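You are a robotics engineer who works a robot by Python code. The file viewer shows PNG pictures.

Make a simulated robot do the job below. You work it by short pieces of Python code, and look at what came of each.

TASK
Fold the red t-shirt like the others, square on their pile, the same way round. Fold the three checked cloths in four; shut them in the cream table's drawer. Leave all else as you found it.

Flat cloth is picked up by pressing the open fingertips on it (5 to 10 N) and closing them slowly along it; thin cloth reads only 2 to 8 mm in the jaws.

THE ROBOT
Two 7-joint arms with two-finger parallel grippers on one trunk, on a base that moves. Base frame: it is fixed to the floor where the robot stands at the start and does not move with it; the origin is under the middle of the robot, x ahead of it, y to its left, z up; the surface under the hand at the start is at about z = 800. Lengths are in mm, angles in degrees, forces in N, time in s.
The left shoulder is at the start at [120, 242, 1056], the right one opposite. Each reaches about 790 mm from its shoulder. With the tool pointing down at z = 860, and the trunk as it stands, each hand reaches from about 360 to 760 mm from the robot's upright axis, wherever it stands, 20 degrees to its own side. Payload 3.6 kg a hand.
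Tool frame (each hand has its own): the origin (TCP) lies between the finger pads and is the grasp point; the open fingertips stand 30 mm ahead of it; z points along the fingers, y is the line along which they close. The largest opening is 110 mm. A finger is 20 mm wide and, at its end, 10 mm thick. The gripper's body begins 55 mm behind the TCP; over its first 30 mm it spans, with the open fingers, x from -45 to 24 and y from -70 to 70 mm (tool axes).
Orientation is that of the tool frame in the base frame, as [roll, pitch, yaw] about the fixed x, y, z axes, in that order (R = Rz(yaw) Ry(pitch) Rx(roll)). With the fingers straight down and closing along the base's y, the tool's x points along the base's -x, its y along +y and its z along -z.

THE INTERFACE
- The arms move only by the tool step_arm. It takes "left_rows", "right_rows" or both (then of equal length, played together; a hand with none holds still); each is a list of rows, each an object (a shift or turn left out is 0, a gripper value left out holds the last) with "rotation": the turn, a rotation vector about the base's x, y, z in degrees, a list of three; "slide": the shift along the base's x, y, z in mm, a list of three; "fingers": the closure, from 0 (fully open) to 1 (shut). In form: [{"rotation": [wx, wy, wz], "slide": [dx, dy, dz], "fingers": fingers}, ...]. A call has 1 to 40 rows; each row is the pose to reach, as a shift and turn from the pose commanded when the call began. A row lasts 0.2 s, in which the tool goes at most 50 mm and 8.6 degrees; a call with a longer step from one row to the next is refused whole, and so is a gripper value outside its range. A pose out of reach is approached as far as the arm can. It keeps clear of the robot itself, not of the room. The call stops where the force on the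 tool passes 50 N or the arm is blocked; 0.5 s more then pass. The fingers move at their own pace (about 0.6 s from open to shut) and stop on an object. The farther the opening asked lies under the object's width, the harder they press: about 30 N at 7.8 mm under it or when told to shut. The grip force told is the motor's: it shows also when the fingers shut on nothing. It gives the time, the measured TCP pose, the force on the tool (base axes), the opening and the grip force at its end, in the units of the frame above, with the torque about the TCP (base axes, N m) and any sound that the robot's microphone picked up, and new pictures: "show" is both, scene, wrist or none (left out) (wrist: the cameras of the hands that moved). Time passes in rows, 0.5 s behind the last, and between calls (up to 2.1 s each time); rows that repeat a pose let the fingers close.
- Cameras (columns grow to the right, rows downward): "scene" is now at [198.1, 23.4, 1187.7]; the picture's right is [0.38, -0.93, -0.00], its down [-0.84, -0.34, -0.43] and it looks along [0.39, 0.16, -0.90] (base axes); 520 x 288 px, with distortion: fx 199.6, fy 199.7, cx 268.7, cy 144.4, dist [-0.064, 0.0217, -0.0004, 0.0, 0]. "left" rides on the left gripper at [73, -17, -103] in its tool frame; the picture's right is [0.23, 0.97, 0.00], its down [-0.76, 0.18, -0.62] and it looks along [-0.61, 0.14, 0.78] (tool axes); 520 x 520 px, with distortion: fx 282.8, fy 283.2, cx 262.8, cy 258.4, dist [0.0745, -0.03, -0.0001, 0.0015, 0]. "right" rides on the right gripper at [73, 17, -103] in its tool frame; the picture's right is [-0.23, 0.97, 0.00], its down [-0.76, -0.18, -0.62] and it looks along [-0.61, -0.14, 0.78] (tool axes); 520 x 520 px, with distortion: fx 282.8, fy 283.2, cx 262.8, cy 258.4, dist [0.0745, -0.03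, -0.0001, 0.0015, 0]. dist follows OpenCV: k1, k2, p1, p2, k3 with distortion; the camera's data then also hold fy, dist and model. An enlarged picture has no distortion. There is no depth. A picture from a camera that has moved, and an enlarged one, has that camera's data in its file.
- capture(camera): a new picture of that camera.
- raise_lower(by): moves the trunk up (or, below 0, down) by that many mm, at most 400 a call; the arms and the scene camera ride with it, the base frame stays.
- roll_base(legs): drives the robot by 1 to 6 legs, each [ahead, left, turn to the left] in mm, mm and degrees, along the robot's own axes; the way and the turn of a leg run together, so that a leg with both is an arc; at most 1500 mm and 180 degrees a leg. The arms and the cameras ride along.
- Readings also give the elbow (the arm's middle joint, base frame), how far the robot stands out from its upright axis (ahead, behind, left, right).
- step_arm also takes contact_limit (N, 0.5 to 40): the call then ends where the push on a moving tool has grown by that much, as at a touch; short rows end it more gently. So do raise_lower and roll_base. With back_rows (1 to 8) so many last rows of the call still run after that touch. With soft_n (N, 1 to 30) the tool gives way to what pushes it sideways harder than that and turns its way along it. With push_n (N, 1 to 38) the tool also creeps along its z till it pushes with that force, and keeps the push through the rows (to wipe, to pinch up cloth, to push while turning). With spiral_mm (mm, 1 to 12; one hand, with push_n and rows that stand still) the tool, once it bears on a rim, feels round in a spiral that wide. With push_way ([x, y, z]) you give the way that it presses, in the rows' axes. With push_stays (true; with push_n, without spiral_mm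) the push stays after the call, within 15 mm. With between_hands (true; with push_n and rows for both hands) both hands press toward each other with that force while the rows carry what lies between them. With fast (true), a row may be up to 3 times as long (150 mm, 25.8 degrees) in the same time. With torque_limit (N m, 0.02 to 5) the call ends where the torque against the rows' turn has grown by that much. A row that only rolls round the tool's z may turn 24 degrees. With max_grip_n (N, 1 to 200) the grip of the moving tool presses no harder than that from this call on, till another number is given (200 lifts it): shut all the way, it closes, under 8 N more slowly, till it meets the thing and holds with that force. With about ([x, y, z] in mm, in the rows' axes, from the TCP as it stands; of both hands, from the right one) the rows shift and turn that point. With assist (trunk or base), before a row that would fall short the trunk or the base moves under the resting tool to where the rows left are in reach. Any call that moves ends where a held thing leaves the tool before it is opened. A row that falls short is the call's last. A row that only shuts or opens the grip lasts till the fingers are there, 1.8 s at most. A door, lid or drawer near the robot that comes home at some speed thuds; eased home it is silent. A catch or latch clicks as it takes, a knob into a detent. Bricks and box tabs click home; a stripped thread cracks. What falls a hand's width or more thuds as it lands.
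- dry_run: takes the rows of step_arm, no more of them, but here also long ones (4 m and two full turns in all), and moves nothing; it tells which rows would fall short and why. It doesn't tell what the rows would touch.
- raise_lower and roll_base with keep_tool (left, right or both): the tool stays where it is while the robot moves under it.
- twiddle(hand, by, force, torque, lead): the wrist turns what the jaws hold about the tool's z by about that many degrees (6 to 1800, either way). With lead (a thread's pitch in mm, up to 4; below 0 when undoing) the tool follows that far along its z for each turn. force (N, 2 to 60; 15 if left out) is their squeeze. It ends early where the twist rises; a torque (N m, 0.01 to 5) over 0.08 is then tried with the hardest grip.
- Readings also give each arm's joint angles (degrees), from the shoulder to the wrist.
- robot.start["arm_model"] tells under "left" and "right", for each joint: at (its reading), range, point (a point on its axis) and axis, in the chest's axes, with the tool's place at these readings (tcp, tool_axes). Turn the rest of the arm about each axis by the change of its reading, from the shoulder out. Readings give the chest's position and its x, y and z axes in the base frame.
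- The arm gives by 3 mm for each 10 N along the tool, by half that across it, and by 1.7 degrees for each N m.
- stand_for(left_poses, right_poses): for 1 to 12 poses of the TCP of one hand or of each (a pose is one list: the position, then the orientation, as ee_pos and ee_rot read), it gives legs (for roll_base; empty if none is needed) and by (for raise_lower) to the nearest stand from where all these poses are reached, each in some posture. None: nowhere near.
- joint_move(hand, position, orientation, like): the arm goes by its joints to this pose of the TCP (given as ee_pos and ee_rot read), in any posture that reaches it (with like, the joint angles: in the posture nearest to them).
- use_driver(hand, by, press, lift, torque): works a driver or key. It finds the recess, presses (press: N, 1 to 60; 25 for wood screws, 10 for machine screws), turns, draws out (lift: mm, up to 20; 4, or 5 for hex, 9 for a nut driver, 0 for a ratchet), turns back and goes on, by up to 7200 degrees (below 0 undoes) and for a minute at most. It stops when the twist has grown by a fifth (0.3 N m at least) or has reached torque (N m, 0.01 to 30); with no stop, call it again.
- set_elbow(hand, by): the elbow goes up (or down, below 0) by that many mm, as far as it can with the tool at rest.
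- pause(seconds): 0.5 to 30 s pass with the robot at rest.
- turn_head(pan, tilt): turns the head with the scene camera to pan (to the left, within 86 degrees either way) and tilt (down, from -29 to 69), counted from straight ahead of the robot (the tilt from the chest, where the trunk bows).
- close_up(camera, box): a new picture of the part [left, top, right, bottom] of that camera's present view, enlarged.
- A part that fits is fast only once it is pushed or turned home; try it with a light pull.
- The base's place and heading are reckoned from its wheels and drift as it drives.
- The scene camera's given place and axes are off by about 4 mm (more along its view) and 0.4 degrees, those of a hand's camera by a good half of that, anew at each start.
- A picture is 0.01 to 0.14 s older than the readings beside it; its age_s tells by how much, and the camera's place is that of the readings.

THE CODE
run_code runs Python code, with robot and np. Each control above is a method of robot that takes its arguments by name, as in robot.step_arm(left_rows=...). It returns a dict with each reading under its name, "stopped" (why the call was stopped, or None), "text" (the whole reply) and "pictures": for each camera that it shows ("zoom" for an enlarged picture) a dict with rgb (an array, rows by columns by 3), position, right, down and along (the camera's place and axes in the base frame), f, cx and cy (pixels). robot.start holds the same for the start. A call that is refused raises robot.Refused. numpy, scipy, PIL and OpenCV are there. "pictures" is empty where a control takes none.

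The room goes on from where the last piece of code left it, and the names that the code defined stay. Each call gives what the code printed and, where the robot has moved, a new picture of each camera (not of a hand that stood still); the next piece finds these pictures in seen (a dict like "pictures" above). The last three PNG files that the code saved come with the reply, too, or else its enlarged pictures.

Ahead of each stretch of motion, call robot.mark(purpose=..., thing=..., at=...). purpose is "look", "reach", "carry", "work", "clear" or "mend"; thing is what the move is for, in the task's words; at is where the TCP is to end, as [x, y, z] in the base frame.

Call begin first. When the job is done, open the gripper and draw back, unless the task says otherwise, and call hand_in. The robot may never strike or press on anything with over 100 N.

Request:
begin()

```text
The code runs in /workdir/runs/start0.
t: 0.0
left_ee_pos: [453.5, 346.4, 864.4]
left_ee_rot: [-179.7, 0.4, -179.8]
left_wrist_force: [0.0, 0.0, 0.0]
left_torque: [0.0, 0.0, 0.0]
left_grip_width: 110.0
left_grip_force: 0.1
left_joint angles: [-17.2, 124.0, 18.3, 120.9, 125.3, -69.7, 61.3]
left_elbow: [244.0, 495.2, 1192.9]
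right_ee_pos: [466.3, -84.6, 861.7]
right_ee_rot: [179.5, 0.3, 179.9]
right_wrist_force: [0.0, 0.0, 0.0]
right_torque: [0.0, 0.0, 0.0]
right_grip_width: 110.0
right_grip_force: 0.1
right_joint angles: [95.3, 28.5, -78.2, 113.6, -139.5, 123.2, -139.2]
right_elbow: [403.8, -366.1, 1006.8]
trunk travel left (down, up): [-175.0, 588.0]
robot x, y, heading: [0.3, 1.5, 0.2]
stands out: [530.0, 280.0, 580.0, 430.0]
chest position: [102.0, 0.2, 1061.7]
chest axes: [[0.9594, 0.0, -0.2819], [0.0, 1.0, -0.0001], [0.2819, 0.0001, 0.9594]]
head pan, tilt: [22.2, 64.8]
at 0 s; pictures: scene, right, left
```

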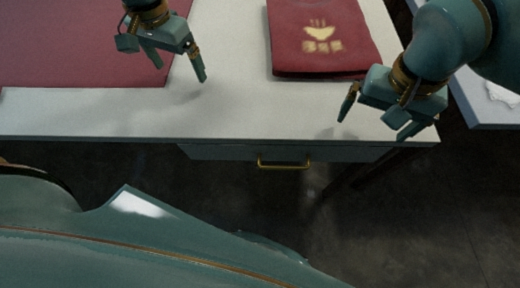

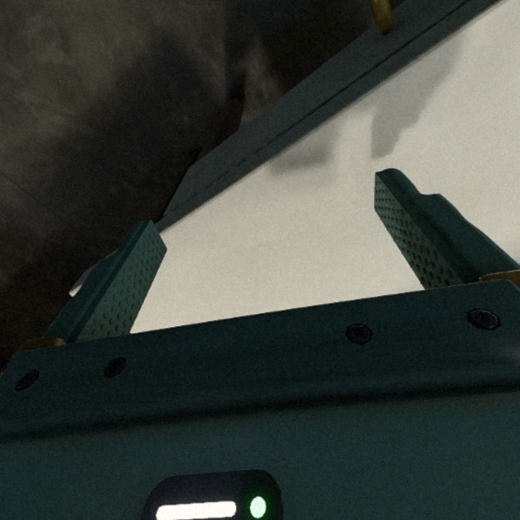

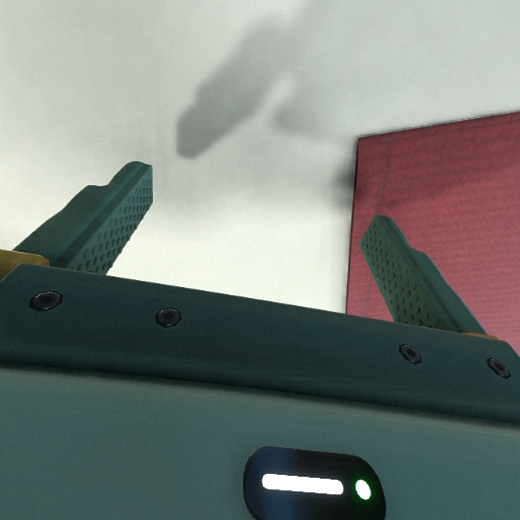

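```python
import numpy as np, cv2, json
from PIL import Image
print({k:v for k,v in robot.start.items() if k not in('pictures','text')})
print({k:(v if k!='rgb' else v.shape) for k,v in robot.start['pictures']['scene'].items()})
robot.mark(purpose="look", thing="table with red t-shirt, pile and checked cloths", at=[453,346,864])
r=robot.turn_head(pan=20,tilt=35)
print(r['text'])
P1=r['pictures']['scene']
def sv(p,name,s=2):
    im=Image.fromarray(p['rgb'] if isinstance(p,dict) else p); im=im.resize((int(im.width*s),int(im.height*s)),Image.LANCZOS); im.save(name)
sv(P1,'a.png',2.5)
```

```text
{'stopped': None, 't': 0.0, 'left_ee_pos': [453.5, 346.4, 864.4], 'left_ee_rot': [-179.7, 0.4, -179.8], 'left_wrist_force': [0.0, 0.0, 0.0], 'left_torque': [0.0, 0.0, 0.0], 'left_grip_width': 110.0, 'left_grip_force': 0.1, 'left_joint angles': [-17.2, 124.0, 18.3, 120.9, 125.3, -69.7, 61.3], 'left_elbow': [244.0, 495.2, 1192.9], 'right_ee_pos': [466.3, -84.6, 861.7], 'right_ee_rot': [179.5, 0.3, 179.9], 'right_wrist_force': [0.0, 0.0, 0.0], 'right_torque': [0.0, 0.0, 0.0], 'right_grip_width': 110.0, 'right_grip_force': 0.1, 'right_joint angles': [95.3, 28.5, -78.2, 113.6, -139.5, 123.2, -139.2], 'right_elbow': [403.8, -366.1, 1006.8], 'trunk travel left (down, up)': [-175.0, 588.0], 'robot x, y, heading': [0.3, 1.5, 0.2], 'stands out': [530.0, 280.0, 580.0, 430.0], 'chest position': [102.0, 0.2, 1061.7], 'chest axes': [[0.9594, 0.0, -0.2819], [0.0, 1.0, -0.0001], [0.2819, 0.0001, 0.9594]], 'head pan, tilt': [22.2, 64.8], 'arm_model': {'left': {'at': [-17.22, 123.95, 18.33, 120.86, 125.32, -69.65, 61.26], 'range': [[-66.0, 170.0], [-23.0, 147.0], [-147.0, 147.0], [2.0, 144.0], [-164.0, 164.0], [-164.0, 164.0], [-172.0, 172.0]], 'point': [[19.2, 173.6, 0.1], [19.2, 241.6, 0.1], [34.7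, 319.2, 50.1], [99.4, 495.3, 165.7], [188.3, 460.3, 150.9], [337.1, 347.4, 92.1], [353.1, 347.1, 39.5]], 'axis': [[0.0, -1.0, -0.0001], [0.9554, 0.0001, -0.2954], [-0.1649, -0.8294, -0.5337], [0.0679, 0.5303, -0.8451], [-0.76, 0.5763, 0.3005], [-0.8708, -0.4166, 0.2611], [-0.2899, 0.0051, 0.957]], 'slides': [False, False, False, False, False, False, False], 'tcp': [392.2, 346.5, -89.7], 'tool_axes': [[-0.9571, -0.0038, -0.2899], [-0.0022, 1.0, -0.006], [0.2899, -0.0051, -0.957]]}, 'right': {'at': [95.25, 28.52, -78.22, 113.64, -139.52, 123.2, -139.18], 'range': [[-66.0, 170.0], [-23.0, 147.0], [-147.0, 147.0], [2.0, 144.0], [-164.0, 164.0], [-164.0, 164.0], [-172.0, 172.0]], 'point': [[19.2, -173.8, 0.1], [19.3, -241.8, 0.1], [101.1, -286.5, 7.7], [305.3, -365.7, 32.5], [339.2, -278.1, 55.4], [350.6, -86.3, 93.3], [366.4, -85.9, 40.6]], 'axis': [[0.0, -1.0, -0.0001], [0.0922, 0.0001, -0.9957], [0.8749, -0.4774, 0.081], [-0.1873, -0.1795, 0.9658], [0.0582, 0.9794, 0.1933], [-0.3988, 0.66, -0.6367], [0.288, 0.0081, -0.9576]], 'slides': [False, False, False, False, False, False, False], 'tcp': [405.3, -84.8, -88.7], 'tool_axes': [[-0.9576, 0.0012, -0.288], [-0.0012, 1.0, 0.0081], [0.288, 0.0081, -0.9576]]}}}
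{'position': array([ 198.1,   23.4, 1187.7]), 'right': array([ 3.781e-01, -9.258e-01, -1.000e-04]), 'down': array([-0.8376, -0.342 , -0.4259]), 'along': array([ 0.3942,  0.1611, -0.9048]), 'f': 199.6, 'cx': 268.7, 'cy': 144.4, 'fy': 199.7, 'dist': array([-0.064 ,  0.0217, -0.0004,  0.    ,  0.    ]), 'model': 'radial', 'age_s': 0.014, 'rgb': (288, 520, 3)}
t: 1.4
left_ee_pos: [453.5, 346.4, 864.4]
left_ee_rot: [-179.7, 0.4, -179.8]
left_wrist_force: [0.0, 0.1, 0.0]
left_torque: [-0.01, 0.0, 0.0]
left_grip_width: 110.0
left_grip_force: 0.1
left_joint angles: [-17.2, 124.0, 18.3, 120.9, 125.3, -69.7, 61.3]
left_elbow: [244.0, 495.2, 1192.9]
right_ee_pos: [466.3, -84.6, 861.7]
right_ee_rot: [179.6, 0.3, 179.9]
right_wrist_force: [-0.1, 0.0, -0.1]
right_torque: [0.01, -0.02, -0.01]
right_grip_width: 110.0
right_grip_force: 0.2
right_joint angles: [95.3, 28.5, -78.2, 113.6, -139.5, 123.2, -139.2]
right_elbow: [403.8, -366.1, 1006.8]
trunk travel left (down, up): [-175.0, 588.0]
robot x, y, heading: [0.3, 1.5, 0.2]
stands out: [530.0, 280.0, 580.0, 430.0]
chest position: [101.9, 0.2, 1061.7]
chest axes: [[0.9594, 0.0, -0.2819], [0.0, 1.0, -0.0001], [0.2819, 0.0001, 0.9594]]
head pan, tilt: [20.0, 35.0]
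at 1 s; pictures: scene, a.png
```

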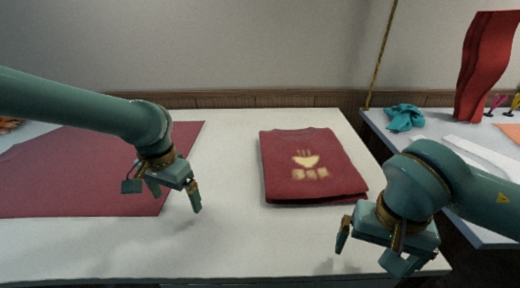

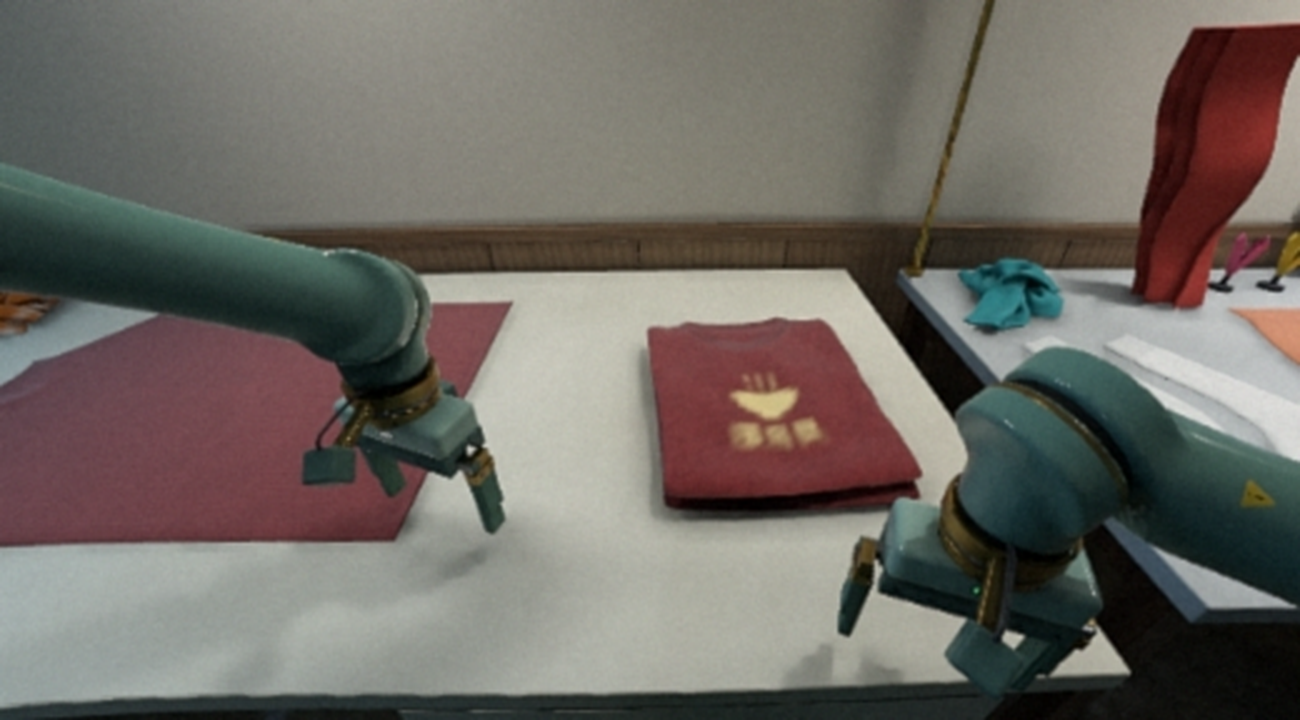

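```python
r=robot.turn_head(pan=65,tilt=30); P2=r['pictures']['scene']; sv(P2,'a.png',2.5)
r=robot.turn_head(pan=-45,tilt=25); P3=r['pictures']['scene']; sv(P3,'b.png',2.5)
```

```text
at 5 s; pictures: scene, a.png, b.png
```

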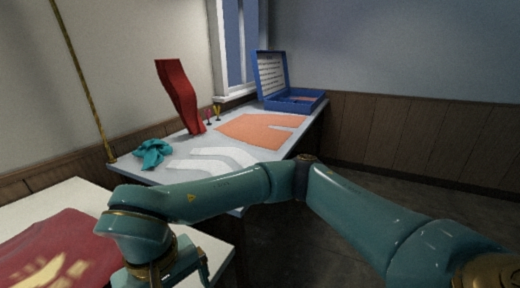

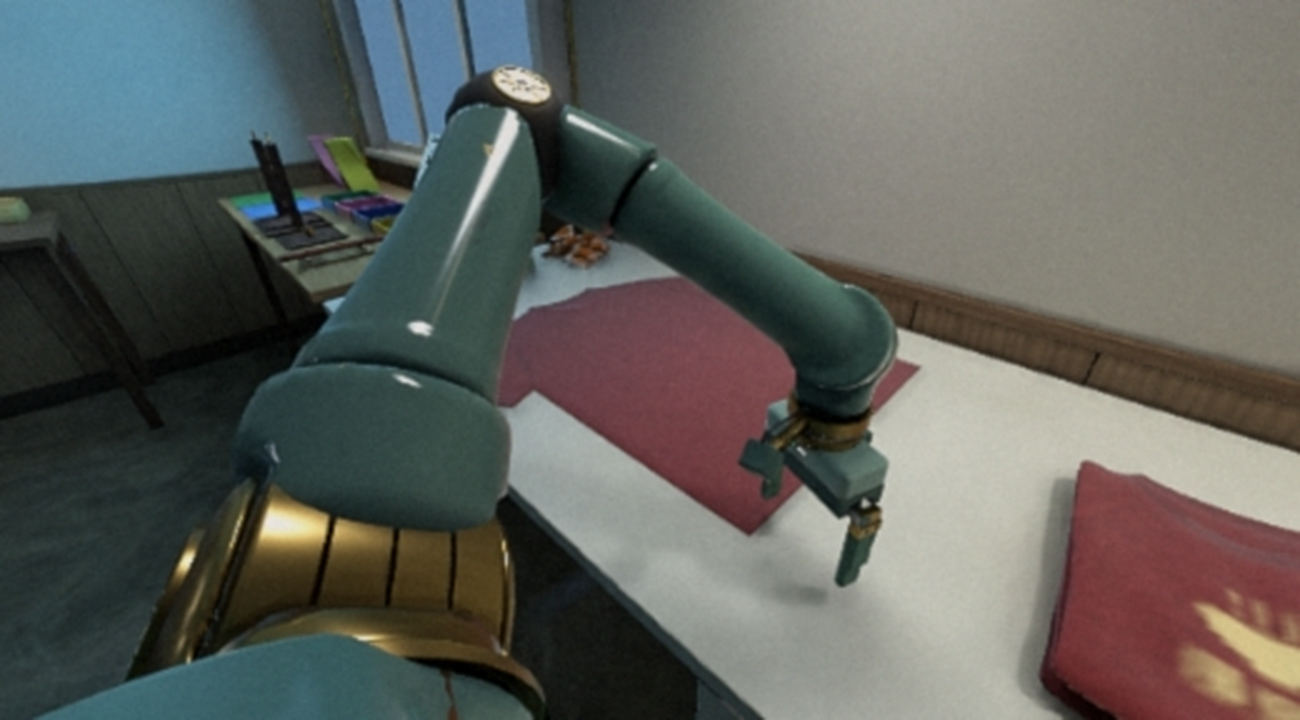

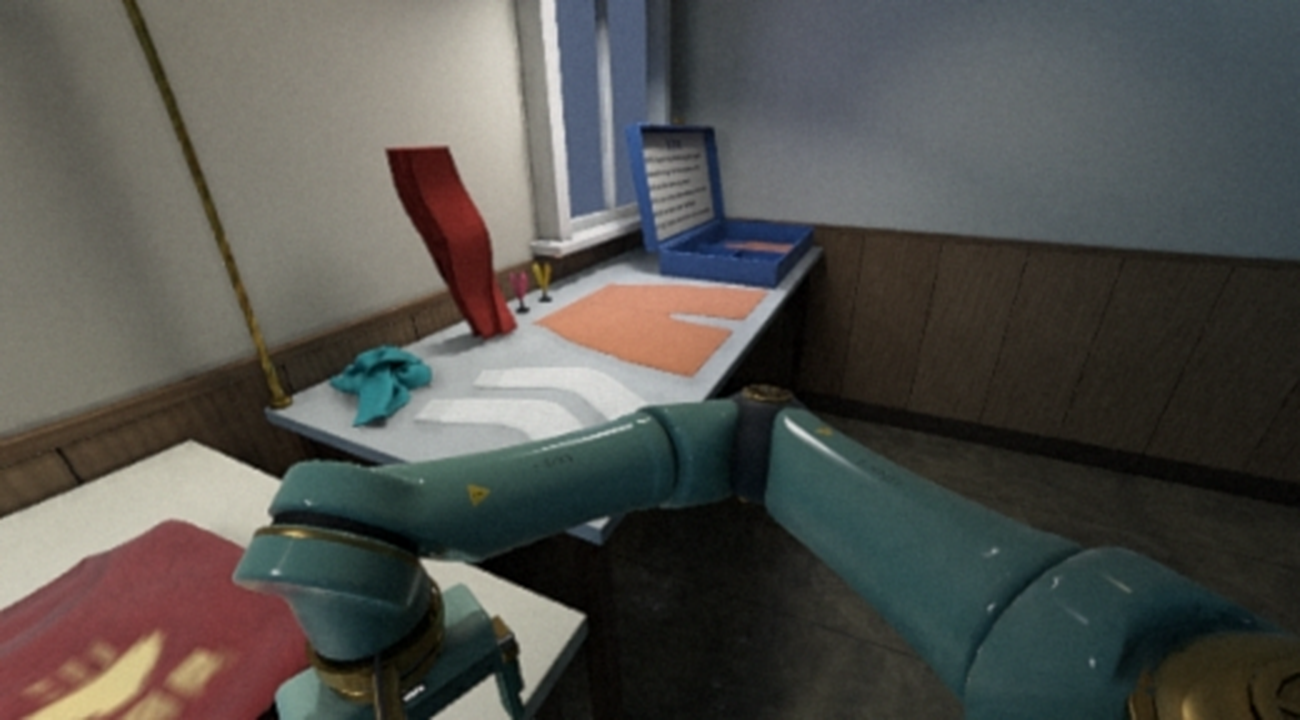

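```python
def K_of(p):
    return np.array([[p['f'],0,p['cx']],[0,p.get('fy',p['f']),p['cy']],[0,0,1.]])
def dist_of(p):
    d=p.get('dist',None)
    return np.zeros(5) if d is None else np.array(d,float)
def Rc(p): return np.array([p['right'],p['down'],p['along']],float)
def proj(p,X):
    X=np.asarray(X,float).reshape(-1,3)
    c=(X-np.array(p['position']))@Rc(p).T
    z=np.maximum(c[:,2],1e-3)
    x=c[:,0]/z;y=c[:,1]/z
    k1,k2,p1,p2,k3=dist_of(p); r2=x*x+y*y
    f=1+k1*r2+k2*r2*r2+k3*r2**3
    xd=x*f+2*p1*x*y+p2*(r2+2*x*x); yd=y*f+p1*(r2+2*y*y)+2*p2*x*y
    K=K_of(p)
    uv=np.stack([K[0,0]*xd+K[0,2],K[1,1]*yd+K[1,2]],1)
    uv[(c[:,2]<1)|(r2>3.2)]=-1000
    return uv
def ray(p,uv):
    uv=np.asarray(uv,float).reshape(-1,1,2)
    n=cv2.undistortPointsIter(uv,K_of(p),dist_of(p),None,None,(3,100,1e-9)).reshape(-1,2)
    d=np.c_[n,np.ones(len(n))]@Rc(p)
    return d/np.linalg.norm(d,axis=1,keepdims=True)
def onz(p,uv,z):
    d=ray(p,uv); o=np.array(p['position'])
    return o+d*((z-o[2])/d[:,2])[:,None]
def tri(ps,uvs):
    A=np.zeros((3,3));b=np.zeros(3)
    for p,uv in zip(ps,uvs):
        d=ray(p,uv)[0];M=np.eye(3)-np.outer(d,d);A+=M;b+=M@np.array(p['position'])
    return np.linalg.solve(A,b)
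S0=robot.start['pictures']['scene']
print(onz(P1,[[452,269],[339,108],[0,284],[158,216],[205,121],[0,218]],800).round())
print(onz(S0,[[440,142],[0,135],[165,87],[3,88]],800).round())
print(onz(P2,np.array([[752,533],[920,366],[535,392],[505,482],[325,303]])/2.5,800).round())
print(onz(robot.start['pictures']['left'],[[358,137],[519,112],[347,313]],800).round())
print(tri([P1,robot.start['pictures']['left']],[[158,216],[358,137]]))
print(onz(P1,np.array([[648,327],[826,320],[922,477],[667,503]])/2.5,825).round())
```

```text
[[ 511. -260.  800.]
 [1223.   12.  800.]
 [ 191.  560.  800.]
 [ 409.  393.  800.]
 [ 872.  572.  800.]
 [ 265.  762.  800.]]
[[ 518. -261.  800.]
 [ 156.  672.  800.]
 [ 417.  397.  800.]
 [ 256.  792.  800.]]
[[ 418.  387.  800.]
 [ 881.  568.  800.]
 [ 260.  769.  800.]
 [ 184.  582.  800.]
 [-103. 1335.  800.]]
[[414. 392. 800.]
 [385. 466. 800.]
 [553. 448. 800.]]
[412.16608466 394.13686944 797.49439166]
[[838. 293. 825.]
 [956.  33. 825.]
 [652. -99. 825.]
 [529. 146. 825.]]
at 5 s; pictures: none, as the robot has not moved
```

```python
r=robot.turn_head(pan=86,tilt=10); P4=r['pictures']['scene']; sv(P4,'a.png',2.5)
z=robot.close_up(camera='scene',box=[0,60,260,204]); sv(z['pictures']['zoom'],'b.png',1.5)
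z=robot.close_up(camera='scene',box=[230,100,400,200]); sv(z['pictures']['zoom'],'c.png',1.5)
print(z['text'], z['pictures']['zoom']['rgb'].shape)
```

```text
2.81 times; it has an f, cx and cy of its own (289, 520, 3)
at 8 s; pictures: scene, a.png, b.png, c.png
```

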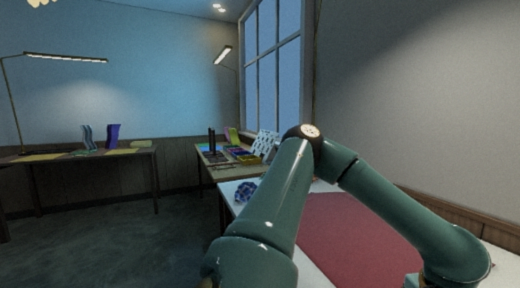

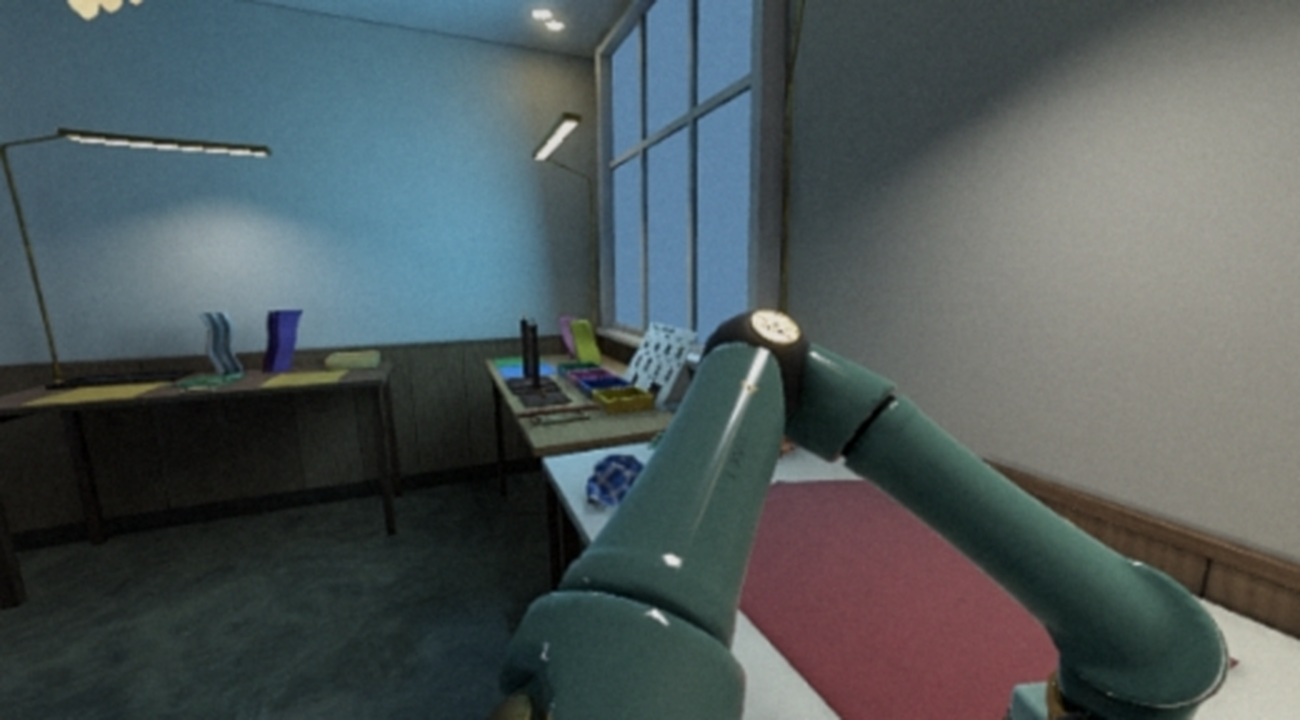

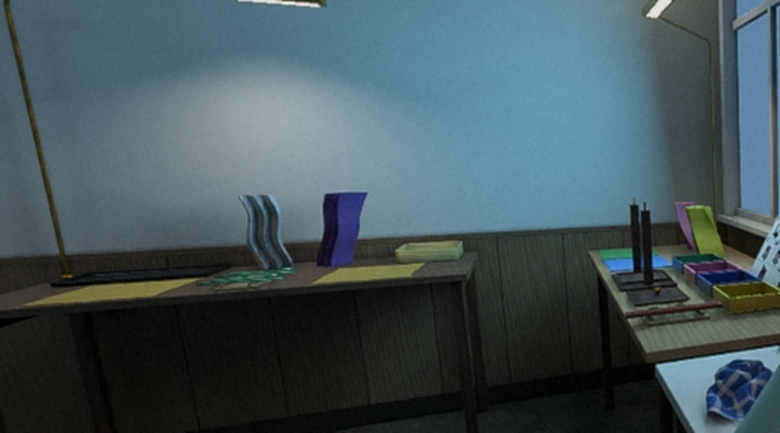

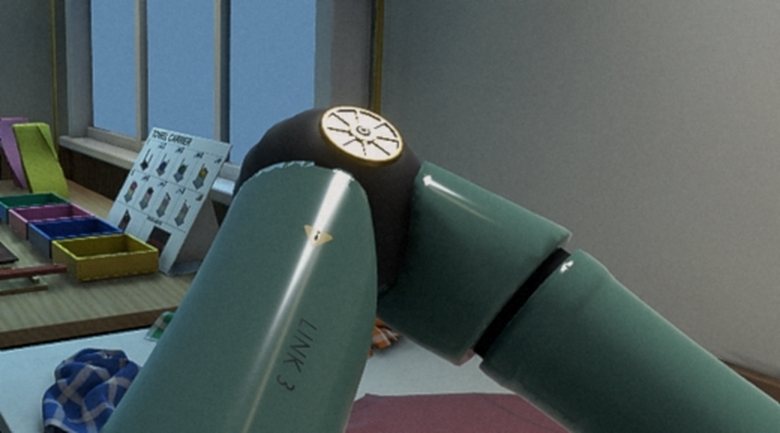

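```python
r=robot.turn_head(pan=10,tilt=35); P5=r['pictures']['scene']
print(proj(P5,[[838,293,825],[956,33,825],[652,-99,825],[529,146,825]]))
z=robot.close_up(camera='scene',box=[195,110,375,215]); Zp=z['pictures']['zoom']; sv(Zp,'a.png',2.5)
z=robot.close_up(camera='scene',box=[215,170,302,218]); Zp2=z['pictures']['zoom']; sv(Zp2,'b.png',2.5)
z=robot.close_up(camera='scene',box=[275,160,362,208]); Zp3=z['pictures']['zoom']; sv(Zp3,'c.png',2.5)
```

```text
[[225.43679533 133.59441575]
 [295.66546107 124.53054166]
 [335.41104276 181.09400552]
 [238.32496538 203.96332502]]
at 10 s; pictures: scene, a.png, b.png, c.png
```

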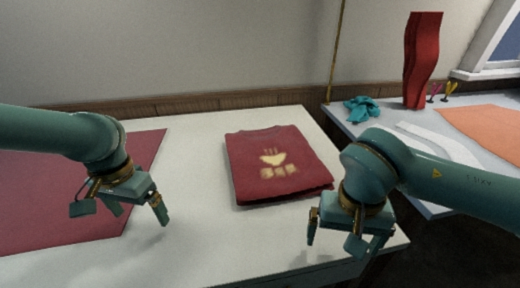

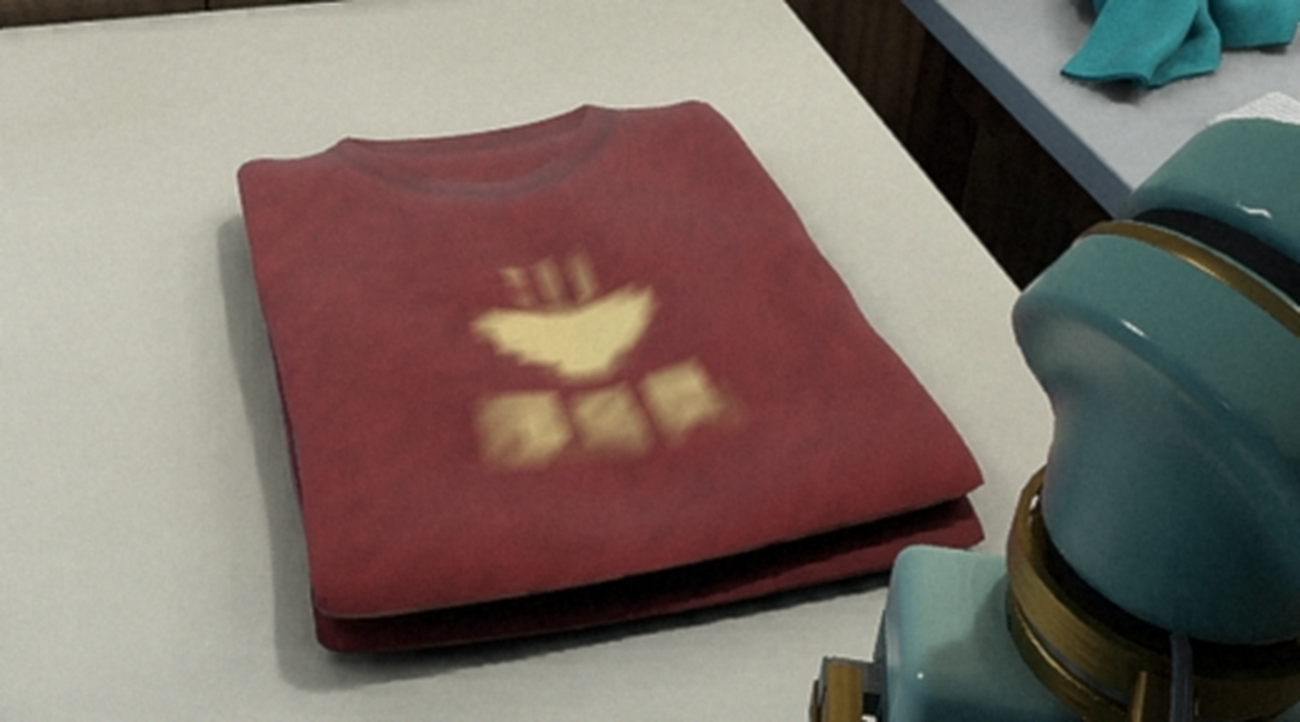

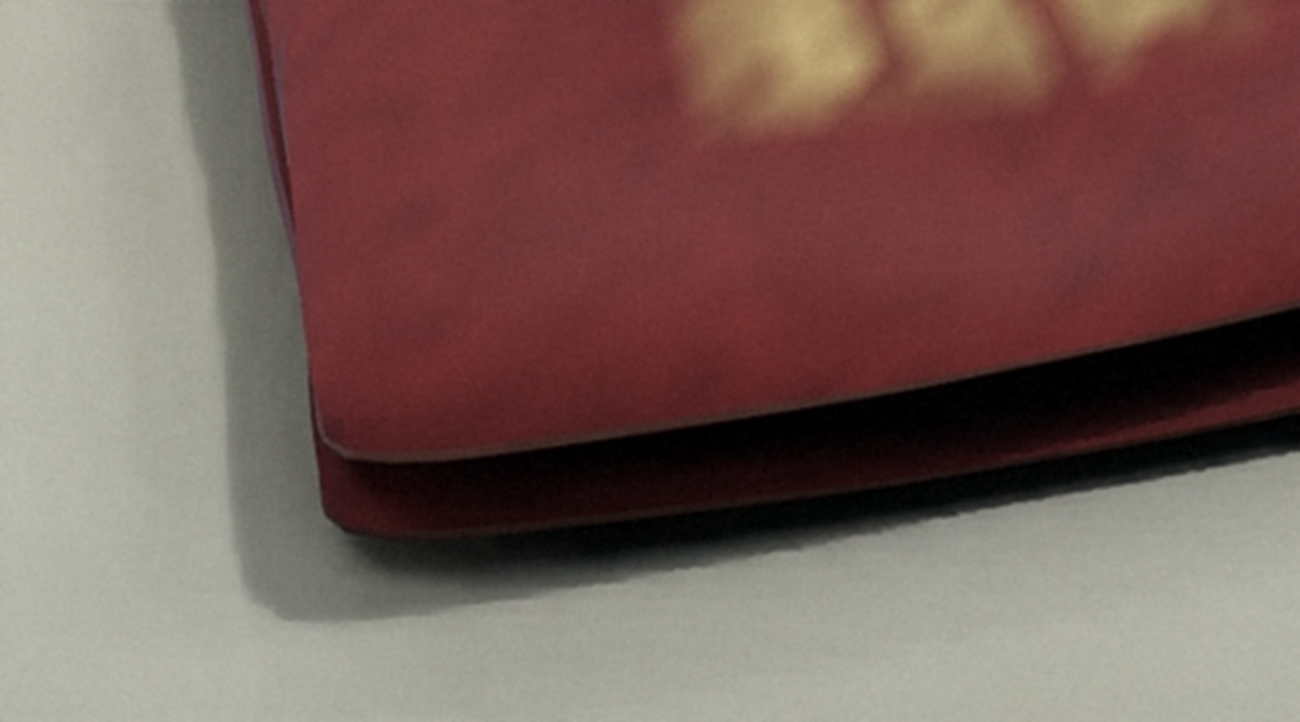

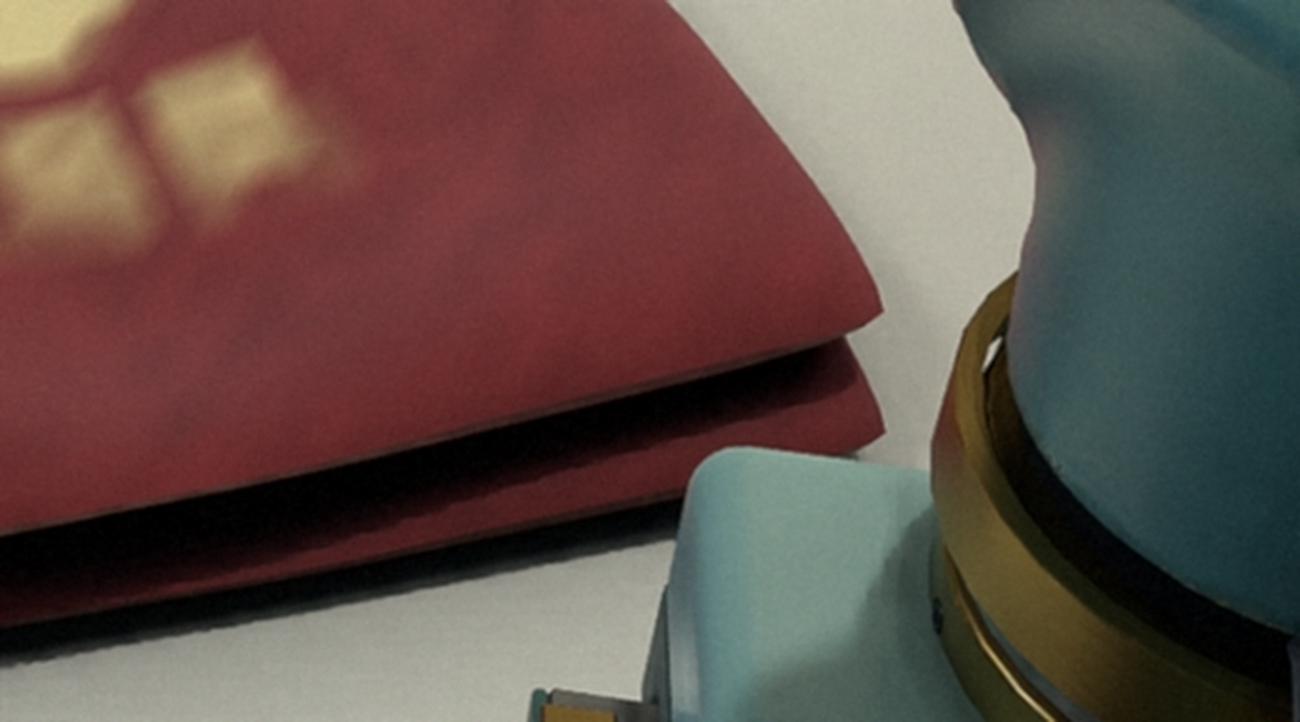

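```python
from scipy.spatial.transform import Rotation as Rot
TH=np.radians(21.0)
def RT(): 
    c,s=np.cos(TH),np.sin(TH); return np.array([[c,-s,0],[s,c,0],[0,0,1.]])
def t2b(p): return np.asarray(p,float)@RT().T
def b2t(p): return np.asarray(p,float)@RT()
def pose(pt,yaw=0,tilt=0):
    R=RT()@Rot.from_euler('z',yaw,degrees=True).as_matrix()@Rot.from_euler('y',-tilt,degrees=True).as_matrix()@np.diag([-1,1,-1.])
    return [float(a) for a in t2b(pt)]+[float(a) for a in Rot.from_matrix(R).as_euler('xyz',degrees=True)]
for u,tl in [(800,0),(900,0),(1000,0),(1000,30),(1100,30),(1100,45)]:
    r=robot.stand_for(left_poses=[pose([u,780,830],0,tl)],right_poses=[pose([u,280,830],0,tl)])
    print(u,tl,{k:v for k,v in r.items() if k not in('pictures',)})
```

```text
800 0 {'stopped': None, 'text': 'legs: [[150.0, 450.0, 0.0], [0.0, 0.0, 15.0]]\nby: 100.0', 'legs': [[150.0, 450.0, 0.0], [0.0, 0.0, 15.0]], 'by': 100.0}
900 0 {'stopped': None, 'text': 'legs: [[75.0, 675.0, 0.0], [0.0, 0.0, 15.0]]\nby: 100.0', 'legs': [[75.0, 675.0, 0.0], [0.0, 0.0, 15.0]], 'by': 100.0}
1000 0 {'stopped': None, 'text': 'legs: None\nby: None', 'legs': None, 'by': None}
1000 30 {'stopped': None, 'text': 'legs: [[75.0, 675.0, 0.0], [0.0, 0.0, 15.0]]\nby: 100.0', 'legs': [[75.0, 675.0, 0.0], [0.0, 0.0, 15.0]], 'by': 100.0}
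1100 30 {'stopped': None, 'text': 'legs: None\nby: None', 'legs': None, 'by': None}
1100 45 {'stopped': None, 'text': 'legs: None\nby: None', 'legs': None, 'by': None}
at 10 s; pictures: scene
```

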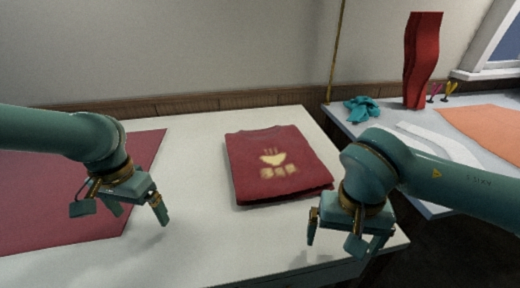

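```python
from scipy.optimize import least_squares
AM=robot.start['arm_model']
def rod(a,t):
    K=np.array([[0,-a[2],a[1]],[a[2],0,-a[0]],[-a[1],a[0],0]]);return np.eye(3)+np.sin(t)*K+(1-np.cos(t))*K@K
MD={h:dict(at=np.array(AM[h]['at']),pt=np.array(AM[h]['point']),ax=np.array([np.array(a)/np.linalg.norm(a) for a in AM[h]['axis']]),tcp=np.array(AM[h]['tcp']),R=np.array(AM[h]['tool_axes']).T,rg=np.array(AM[h]['range'])) for h in('left','right')}
def fk(h,q,full=False):
    m=MD[h];R=np.eye(3);t=np.zeros(3);P=[];A=[]
    for i in range(7):
        P.append(R@m['pt'][i]+t);A.append(R@m['ax'][i])
        Ri=rod(m['ax'][i],np.radians(q[i]-m['at'][i]))
        t=R@(m['pt'][i]-Ri@m['pt'][i])+t;R=R@Ri
    p=R@m['tcp']+t
    return (p,R@m['R'],np.array(P),np.array(A)) if full else (p,R@m['R'])
def ik(h,p,R,q0,it=60,mg=3):
    m=MD[h];q=np.array(q0,float)
    for _ in range(it):
        pp,RR,P,A=fk(h,q,True)
        e=np.r_[p-pp,200*Rot.from_matrix(R@RR.T).as_rotvec()]
        if np.linalg.norm(e)<0.3:break
        J=np.r_[np.cross(A,pp-P).T,200*A.T]
        act=np.ones(7,bool)
        for k in range(3):
            Ja=J*act
            dq=np.degrees(Ja.T@np.linalg.solve(Ja@Ja.T+100*np.eye(6),e))
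            bad=((q<=m['rg'][:,0]+mg+.01)&(dq<0))|((q>=m['rg'][:,1]-mg-.01)&(dq>0))
            if not bad.any():break
            act&=~bad
        dq*=min(1,15/max(abs(dq).max(),1e-9))
        q=np.clip(q+dq,m['rg'][:,0]+mg,m['rg'][:,1]-mg)
    return q,np.linalg.norm(e)
st=robot.start
Cp=np.array(st['chest position']);CR=np.array(st['chest axes']).T
for h in MD:
    p,R=fk(h,st[h+'_joint angles']);print(Cp+CR@p,(CR@R).round(2))
    print(np.linalg.norm(np.diff(np.r_[MD[h]['pt'],[MD[h]['tcp']]],axis=0),axis=1))
RD=np.diag([-1,1,-1.])
for tilt in(0,20,40,55):
    R=Rot.from_euler('y',-tilt,degrees=True).as_matrix()@RD
    for h,y in(('left',250),('right',-250)):
        q=np.array(st[h+'_joint angles']);best=0
        for x in range(450,1000,10):
            q,e=ik(h,CR.T@(np.array([x,y,825])-Cp),CR.T@R,q)
            if e<1:best=x;qb=q
        print(tilt,h,best,qb.round())
print(onz(S0,[[265,235],[300,260]],300),onz(S0,[[265,235],[300,260]],600))
print(b2t(onz(S0,[[259,168],[308,168],[190,158],[372,162],[178,145],[392,148]],730)))
```

```text
[452.76007936 346.78938635 865.05068773] [[-1.   -0.    0.01]
 [-0.    1.   -0.  ]
 [-0.01 -0.   -1.  ]]
[ 68.          93.60560881 220.36483386  96.68117707 195.81953427
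  54.98045107 134.98818467]
[466.10611071 -84.48368872 862.7463347 ] [[-1.    0.    0.01]
 [ 0.    1.    0.01]
 [-0.01  0.01 -1.  ]]
[ 68.00007353  93.52587877 220.42077942  96.68184938 195.84077716
  55.01899672 135.02929312]
0 left 620 [-63. 144.  64.  79. 128. -86.  64.]
0 right 630 [ 113.   35. -110.   75. -107.   91. -169.]
20 left 680 [-63. 144.  62.  80. 105. -66.  65.]
20 right 750 [ 115.   22. -124.   51.  -90.   62. -169.]
40 left 720 [-63. 144.  56.  84.  73. -47.  82.]
40 right 830 [ 106.   14. -123.   32.  -87.   41. -167.]
55 left 730 [-63. 144.  50.  89.  39. -44. 112.]
55 right 860 [ 103.   12. -127.   28.  -95.   21. -147.]
[[ 199.74658716   40.55079329  300.        ]
 [ 166.76826655 -122.11326694  300.        ]] [[199.19011972  34.75464821 600.        ]
 [177.35688887 -72.93676578 600.        ]]
[[ 345.55966329  -22.54677147  730.        ]
 [ 347.91374609 -140.4967881   730.        ]
 [ 367.29041223  149.78353911  730.        ]
 [ 365.98317597 -300.90055943  730.        ]
 [ 402.03143703  187.85582029  730.        ]
 [ 405.09638526 -361.44352699  730.        ]]
at 10 s; pictures: none, as the robot has not moved
```

```python
rng=np.random.default_rng(0)
def sols(h,p,R,n=60):
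    out=[]
    for i in range(n):
        q0=rng.uniform(MD[h]['rg'][:,0],MD[h]['rg'][:,1])
        q,e=ik(h,CR.T@(np.array(p)-Cp),CR.T@R,q0,100,0)
        if e<1:
            el=Cp+CR@fk(h,q,True)[2][3]
            out.append((el[2],q,el))
    out.sort(key=lambda a:(a[1][5]>0,a[0]))
    return out
for h,y in(('left',200),('right',-200)):
    for x in(450,680):
        print(h,x)
        o=sols(h,[x,y,830],RD)
        for a in o[::max(1,len(o)//10)]:print('  ',a[1].round(),a[2].round())
```

```text
left 450
   [  65.   42.  -48.  124.  135. -153.  131.] [320. 433. 908.]
   [  88.   50.  -77.  124.  120. -118.  112.] [333. 464. 995.]
   [-66. 130.  74. 124. 116. -94. 102.] [ 342.  462. 1078.]
   [ 134.   42. -130.  124.  116.  -73.   93.] [ 347.  436. 1152.]
   [-36. 146.  36. 124. 119. -58.  86.] [ 348.  401. 1201.]
   [-35. 147.  35. 124. 119. -57.  85.] [ 348.  398. 1205.]
   [ 146.   31. -147.  124.  120.  -54.   84.] [ 348.  390. 1213.]
   [  89.   50.  -77.  124. -139.  118. -148.] [333. 464. 997.]
   [ 140.   38. -138.  124.  -98.   64. -126.] [ 348.  417. 1181.]
   [ 142.   36. -141.  124.  -95.   61. -125.] [ 348.  409. 1192.]
   [ -35.  147.   35.  124.  -91.   57. -125.] [ 348.  398. 1205.]
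left 680
   [  77.   -3.   -4.   53.   65. -151.   68.] [406. 224. 929.]
   [  77.   -9.    8.   53.   50. -150.   61.] [404. 200. 931.]
   [  79.  -14.   21.   53.   31. -145.   50.] [403. 175. 939.]
   [  79.  -16.   24.   53.   26. -143.   47.] [403. 169. 942.]
   [  80.  -17.   26.   53.   23. -142.   45.] [403. 165. 944.]
   [ 101.   21.  -85.   53.  119. -108.   66.] [ 420.  328. 1029.]
   [ 120.   15. -133.   53.  149.  -81.   50.] [ 424.  301. 1109.]
   [ 124.  -19.  147.   54. -117.  -76.    7.] [ 414.  154. 1124.]
   [ 78. -10.  12.  53. 102. 149. 116.] [404. 191. 933.]
   [ 78. -12.  15.  53. 100. 148. 115.] [404. 185. 935.]
   [ 79. -14.  20.  53.  96. 145. 114.] [403. 176. 939.]
   [  90.   18.  -58.   53. -163.  125.  165.] [416. 314. 983.]
   [  91.   19.  -62.   53. -158.  123.  167.] [417. 317. 988.]
   [124. -19. 147.  53.  20.  76. 145.] [ 414.  154. 1124.]
right 450
   [  68.   43.  -51.  124.  131. -147.  127.] [ 321. -439.  919.]
   [-66. 130.  74. 124. 116. -94. 102.] [ 342. -462. 1078.]
   [ 120.   49. -113.  124.  116.  -88.   99.] [ 344. -458. 1099.]
   [ 138.   39. -136.  124.  117.  -67.   90.] [ 348. -423. 1173.]
   [-35. 147.  35. 124. 119. -57.  85.] [ 348. -398. 1205.]
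   [-35. 147.  35. 124. 119. -57.  85.] [ 348. -398. 1205.]
   [  78.   48.  -64.  124. -151.  131. -157.] [ 328. -455.  957.]
   [  89.   50.  -77.  124. -139.  118. -148.] [ 333. -464.  997.]
   [ -66.  130.   73.  124. -120.   94. -135.] [ 342. -462. 1079.]
   [ -44.  139.   46.  124. -102.   70. -127.] [ 347. -429. 1164.]
   [ -35.  147.   35.  124.  -91.   57. -125.] [ 348. -397. 1205.]
right 680
   [  78.    3.  -16.   54.   78. -149.   73.] [ 408. -250.  933.]
   [  81.  -19.   32.   54.   15. -139.   41.] [ 402. -156.  950.]
   [  94.   20.  -71.   54.  111. -117.   70.] [ 418. -323. 1003.]
   [ 109.   21. -105.   54.  130.  -96.   61.] [ 422. -325. 1064.]
   [ 114.   19. -118.   54.  138.  -89.   56.] [ 423. -317. 1085.]
   [ 124.  -19.  147.   54. -117.  -76.    7.] [ 414. -154. 1124.]
   [ 77. -10.  10.  53. 104. 149. 116.] [ 404. -195.  932.]
   [ 81.  10. -33.  54. 161. 141. 146.] [ 412. -280.  947.]
   [  89.   18.  -58.   54. -163.  125.  164.] [ 416. -313.  981.]
   [  92.   19.  -64.   54. -156.  121.  168.] [ 417. -318.  992.]
   [  95.   20.  -72.   53. -146.  116.  172.] [ 419. -323. 1005.]
   [122. -21. 141.  53.  26.  79. 142.] [ 413. -146. 1117.]
   [124. -19. 147.  54.  20.  76. 145.] [ 414. -154. 1124.]
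at 10 s; pictures: none, as the robot has not moved
```

```python
def show(r,keys=('t','stopped','left_ee_pos','left_ee_rot','right_ee_pos','right_ee_rot','left_wrist_force','right_wrist_force','left_grip_width','right_grip_width','left_joint angles','right_joint angles','robot x, y, heading','chest position')):
    global ST
    ST=r
    for k in keys:
        if k in r: print(k,r[k],end=' | ')
    print()
def legs_to(r,u,v,hd=21.0):
    x,y,h=r['robot x, y, heading']
    tg=t2b([u,v,0])[:2]-np.array([x,y]); dth=np.radians(hd-h); a=np.radians(h)+dth/2
    c,s=np.cos(a),np.sin(a); d=np.array([c*tg[0]+s*tg[1],-s*tg[0]+c*tg[1]])
    if abs(dth)>1e-4: d=d*(dth/2)/np.sin(dth/2)
    return [[float(d[0]),float(d[1]),float(hd-h)]]
robot.mark(purpose="reach", thing="red t-shirt", at=[float(a) for a in t2b([540,880,980])])
r=robot.raise_lower(by=120); print(r['text']); 
r=robot.roll_base(legs=legs_to(r,60,540)); show(r); print(r['text'])
r=robot.turn_head(pan=0,tilt=50); P6=r['pictures']['scene']; sv(P6,'a.png',2.5); ST=r
```

```text
t: 11.6
left_ee_pos: [453.9, 346.6, 983.1]
left_ee_rot: [-179.7, 0.6, -179.8]
left_wrist_force: [-0.2, 0.0, 0.0]
left_torque: [0.01, 0.0, -0.02]
left_grip_width: 110.0
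left_grip_force: 0.1
left_joint angles: [-29.4, 136.5, 15.1, 110.5, 134.5, -59.1, 48.5]
left_elbow: [239.9, 451.0, 1343.1]
right_ee_pos: [467.0, -84.4, 980.4]
right_ee_rot: [179.6, 0.5, -179.9]
right_wrist_force: [0.1, 0.4, 0.1]
right_torque: [-0.06, -0.01, 0.0]
right_grip_width: 110.0
right_grip_force: 0.2
right_joint angles: [107.1, 26.3, -101.6, 103.0, -114.0, 96.1, -133.6]
right_elbow: [365.2, -354.1, 1215.0]
trunk travel left (down, up): [-295.0, 468.0]
robot x, y, heading: [0.4, 1.5, 0.2]
stands out: [530.0, 280.0, 530.0, 420.0]
chest position: [56.0, 0.4, 1181.1]
chest axes: [[0.9882, -0.0001, -0.1535], [0.0, 1.0, -0.0002], [0.1535, 0.0002, 0.9882]]
head pan, tilt: [10.1, 34.9]
t 15.4 | stopped None | left_ee_pos [152.5, 1014.9, 984.7] | left_ee_rot [-179.7, 0.6, -157.5] | right_ee_pos [328.4, 620.9, 981.6] | right_ee_rot [179.6, 0.6, -157.6] | left_wrist_force [-0.1, -0.2, -0.1] | right_wrist_force [0.0, 0.1, 0.3] | left_grip_width 110.0 | right_grip_width 110.0 | left_joint angles [-29.3, 136.5, 15.2, 110.4, 134.6, -59.3, 48.4] | right_joint angles [107.1, 26.3, -101.5, 103.1, -114.1, 96.2, -133.5] | robot x, y, heading [-133.3, 519.8, 22.2] | chest position [-83.8, 542.8, 1181.3] | 
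t: 15.4
left_ee_pos: [152.5, 1014.9, 984.7]
left_ee_rot: [-179.7, 0.6, -157.5]
left_wrist_force: [-0.1, -0.2, -0.1]
left_torque: [0.02, -0.02, -0.02]
left_grip_width: 110.0
left_grip_force: 0.0
left_joint angles: [-29.3, 136.5, 15.2, 110.4, 134.6, -59.3, 48.4]
left_elbow: [-84.8, 1030.1, 1344.0]
right_ee_pos: [328.4, 620.9, 981.6]
right_ee_rot: [179.6, 0.6, -157.6]
right_wrist_force: [0.0, 0.1, 0.3]
right_torque: [-0.02, -0.01, 0.0]
right_grip_width: 110.0
right_grip_force: 0.0
right_joint angles: [107.1, 26.3, -101.5, 103.1, -114.1, 96.2, -133.5]
right_elbow: [337.0, 333.2, 1215.2]
trunk travel left (down, up): [-295.0, 468.0]
robot x, y, heading: [-133.3, 519.8, 22.2]
stands out: [530.0, 280.0, 530.0, 420.0]
chest position: [-83.8, 542.8, 1181.3]
chest axes: [[0.9141, 0.3758, -0.1526], [-0.3802, 0.9249, 0.0004], [0.1413, 0.0576, 0.9883]]
head pan, tilt: [10.1, 34.9]
at 17 s; pictures: scene, right, left, a.png
```

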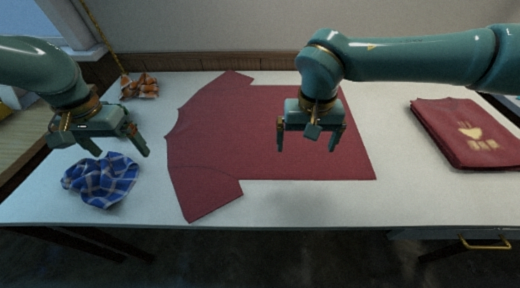

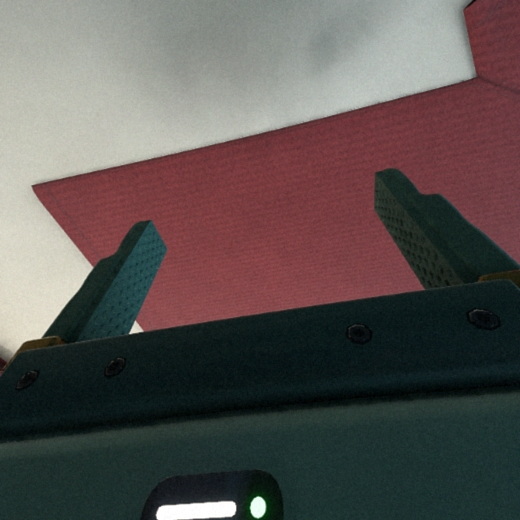

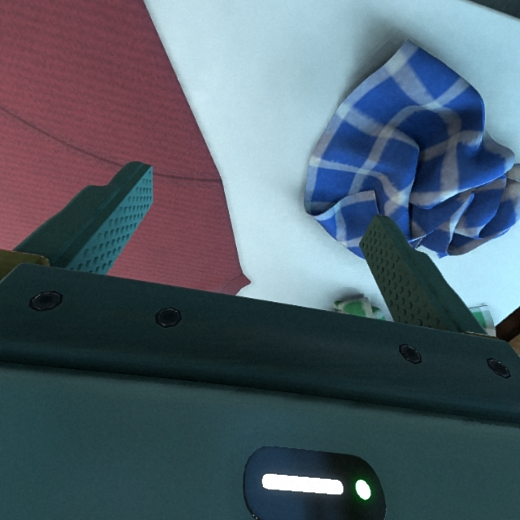

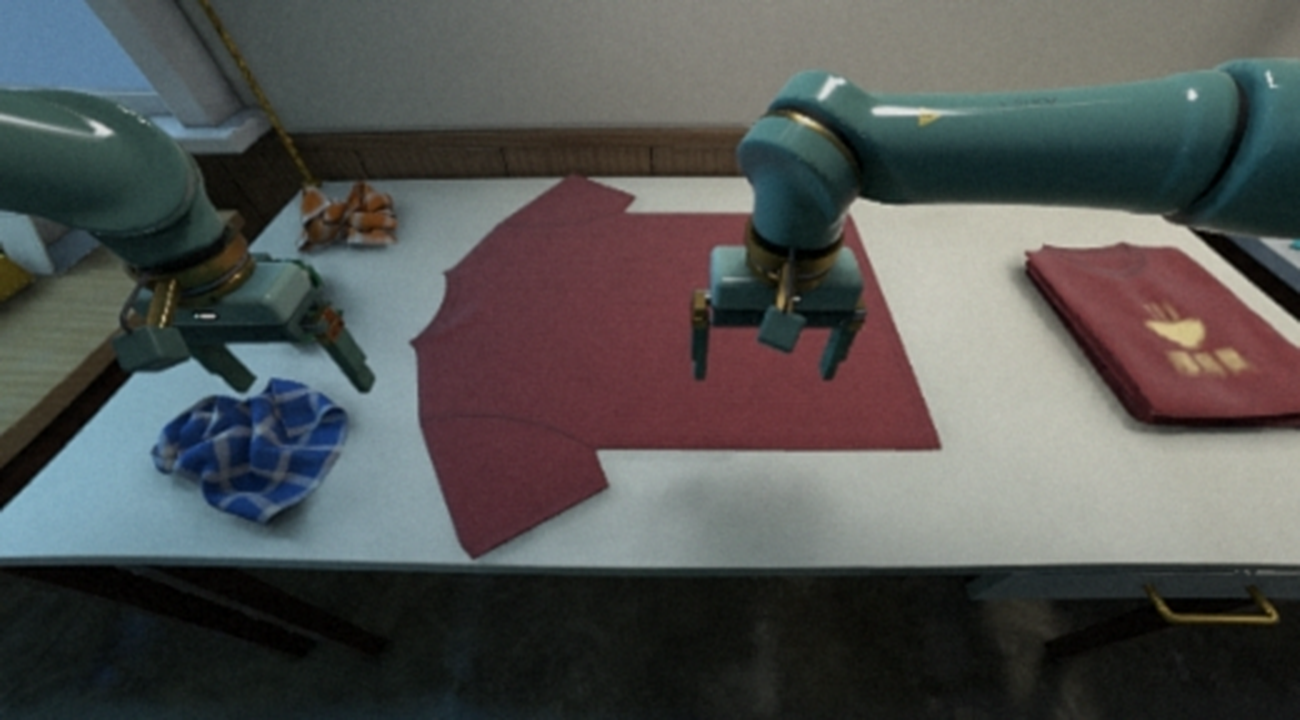

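```python
def ortho(p,u0,u1,v0,v1,z=800,s=1.0,grid=100,name=None,pts=None,gam=1.0):
    H=int((u1-u0)*s);W=int((v1-v0)*s)
    uu=u1-(np.arange(H)+.5)/s;vv=v1-(np.arange(W)+.5)/s
    U,V=np.meshgrid(uu,vv,indexing='ij')
    X=t2b(np.c_[U.ravel(),V.ravel(),np.full(U.size,z)])
    uv=proj(p,X).reshape(H,W,2).astype(np.float32)
    im=cv2.remap(np.ascontiguousarray(p['rgb']),uv[...,0],uv[...,1],cv2.INTER_CUBIC)
    if gam!=1: im=(255*(im/255.)**gam).astype(np.uint8)
    if grid:
        ov=im.copy()
        for u in range(int(np.ceil(u0/grid)*grid),int(u1)+1,grid):
            y=int((u1-u)*s);cv2.line(ov,(0,y),(W,y),(255,255,0),1)
        for v in range(int(np.ceil(v0/grid)*grid),int(v1)+1,grid):
            x=int((v1-v)*s);cv2.line(ov,(x,0),(x,H),(255,255,0),1)
        im=cv2.addWeighted(ov,.35,im,.65,0)
        for u in range(int(np.ceil(u0/grid)*grid),int(u1)+1,grid):
            cv2.putText(im,str(u),(2,int((u1-u)*s)-2),0,.45,(0,255,255),1,cv2.LINE_AA)
        for v in range(int(np.ceil(v0/grid)*grid),int(v1)+1,grid):
            cv2.putText(im,str(v),(int((v1-v)*s)+2,12),0,.45,(0,255,255),1,cv2.LINE_AA)
    if pts is not None:
        for q in pts: cv2.circle(im,(int((v1-q[1])*s),int((u1-q[0])*s)),4,(0,255,0),1,cv2.LINE_AA)
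    if name: Image.fromarray(im).save(name)
    return im
def T(p,uv,z=800,s=1): return b2t(onz(p,(np.asarray(uv,float).reshape(-1,2)+.5)/s-.5,z)).round()
def zoom(box,cam='scene'): return robot.close_up(camera=cam,box=[int(a) for a in box])['pictures']['zoom']
def zoomat(u0,u1,v0,v1,z=800,cam='scene',z1=None):
    p=robot.capture(camera=cam)['pictures'][cam]
    zs=[z] if z1 is None else [z,z1]
    uv=proj(p,t2b([[u,v,zz] for u in np.linspace(u0,u1,3) for v in np.linspace(v0,v1,3) for zz in zs]))
    uv=uv[uv[:,0]>-999]
    H,W=p['rgb'].shape[:2]
    a=np.clip(uv.min(0)-2,0,[W-10,H-10]);b=np.clip(uv.max(0)+2,10,[W,H])
    return zoom([a[0],a[1],b[0],b[1]],cam)
ortho(P6,330,1200,-450,1350,s=.8,name='a.png')
print(T(P6,[[940,448],[597,450],[608,486],[474,557],[420,418],[413,343],[444,272],[500,226],[574,174],[635,196],[626,212],[850,215]],800,2.5))
print(T(P6,[[0,557],[650,565],[1300,565],[312,180],[700,177]],800,2.5))
Zq=zoom([395,85,520,185]); sv(Zq,'b.png',2)
```

```text
[[ 535.  217.  800.]
 [ 524.  638.  800.]
 [ 477.  620.  800.]
 [ 391.  754.  800.]
 [ 564.  872.  800.]
 [ 693.  929.  800.]
 [ 852.  934.  800.]
 [ 983.  872.  800.]
 [1167.  765.  800.]
 [1085.  632.  800.]
 [1030.  645.  800.]
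 [1033.  225.  800.]]
[[ 375. 1266.  800.]
 [ 389.  567.  800.]
 [ 398. -127.  800.]
 [1147. 1319.  800.]
 [1160.  505.  800.]]
at 17 s; pictures: a.png, b.png
```

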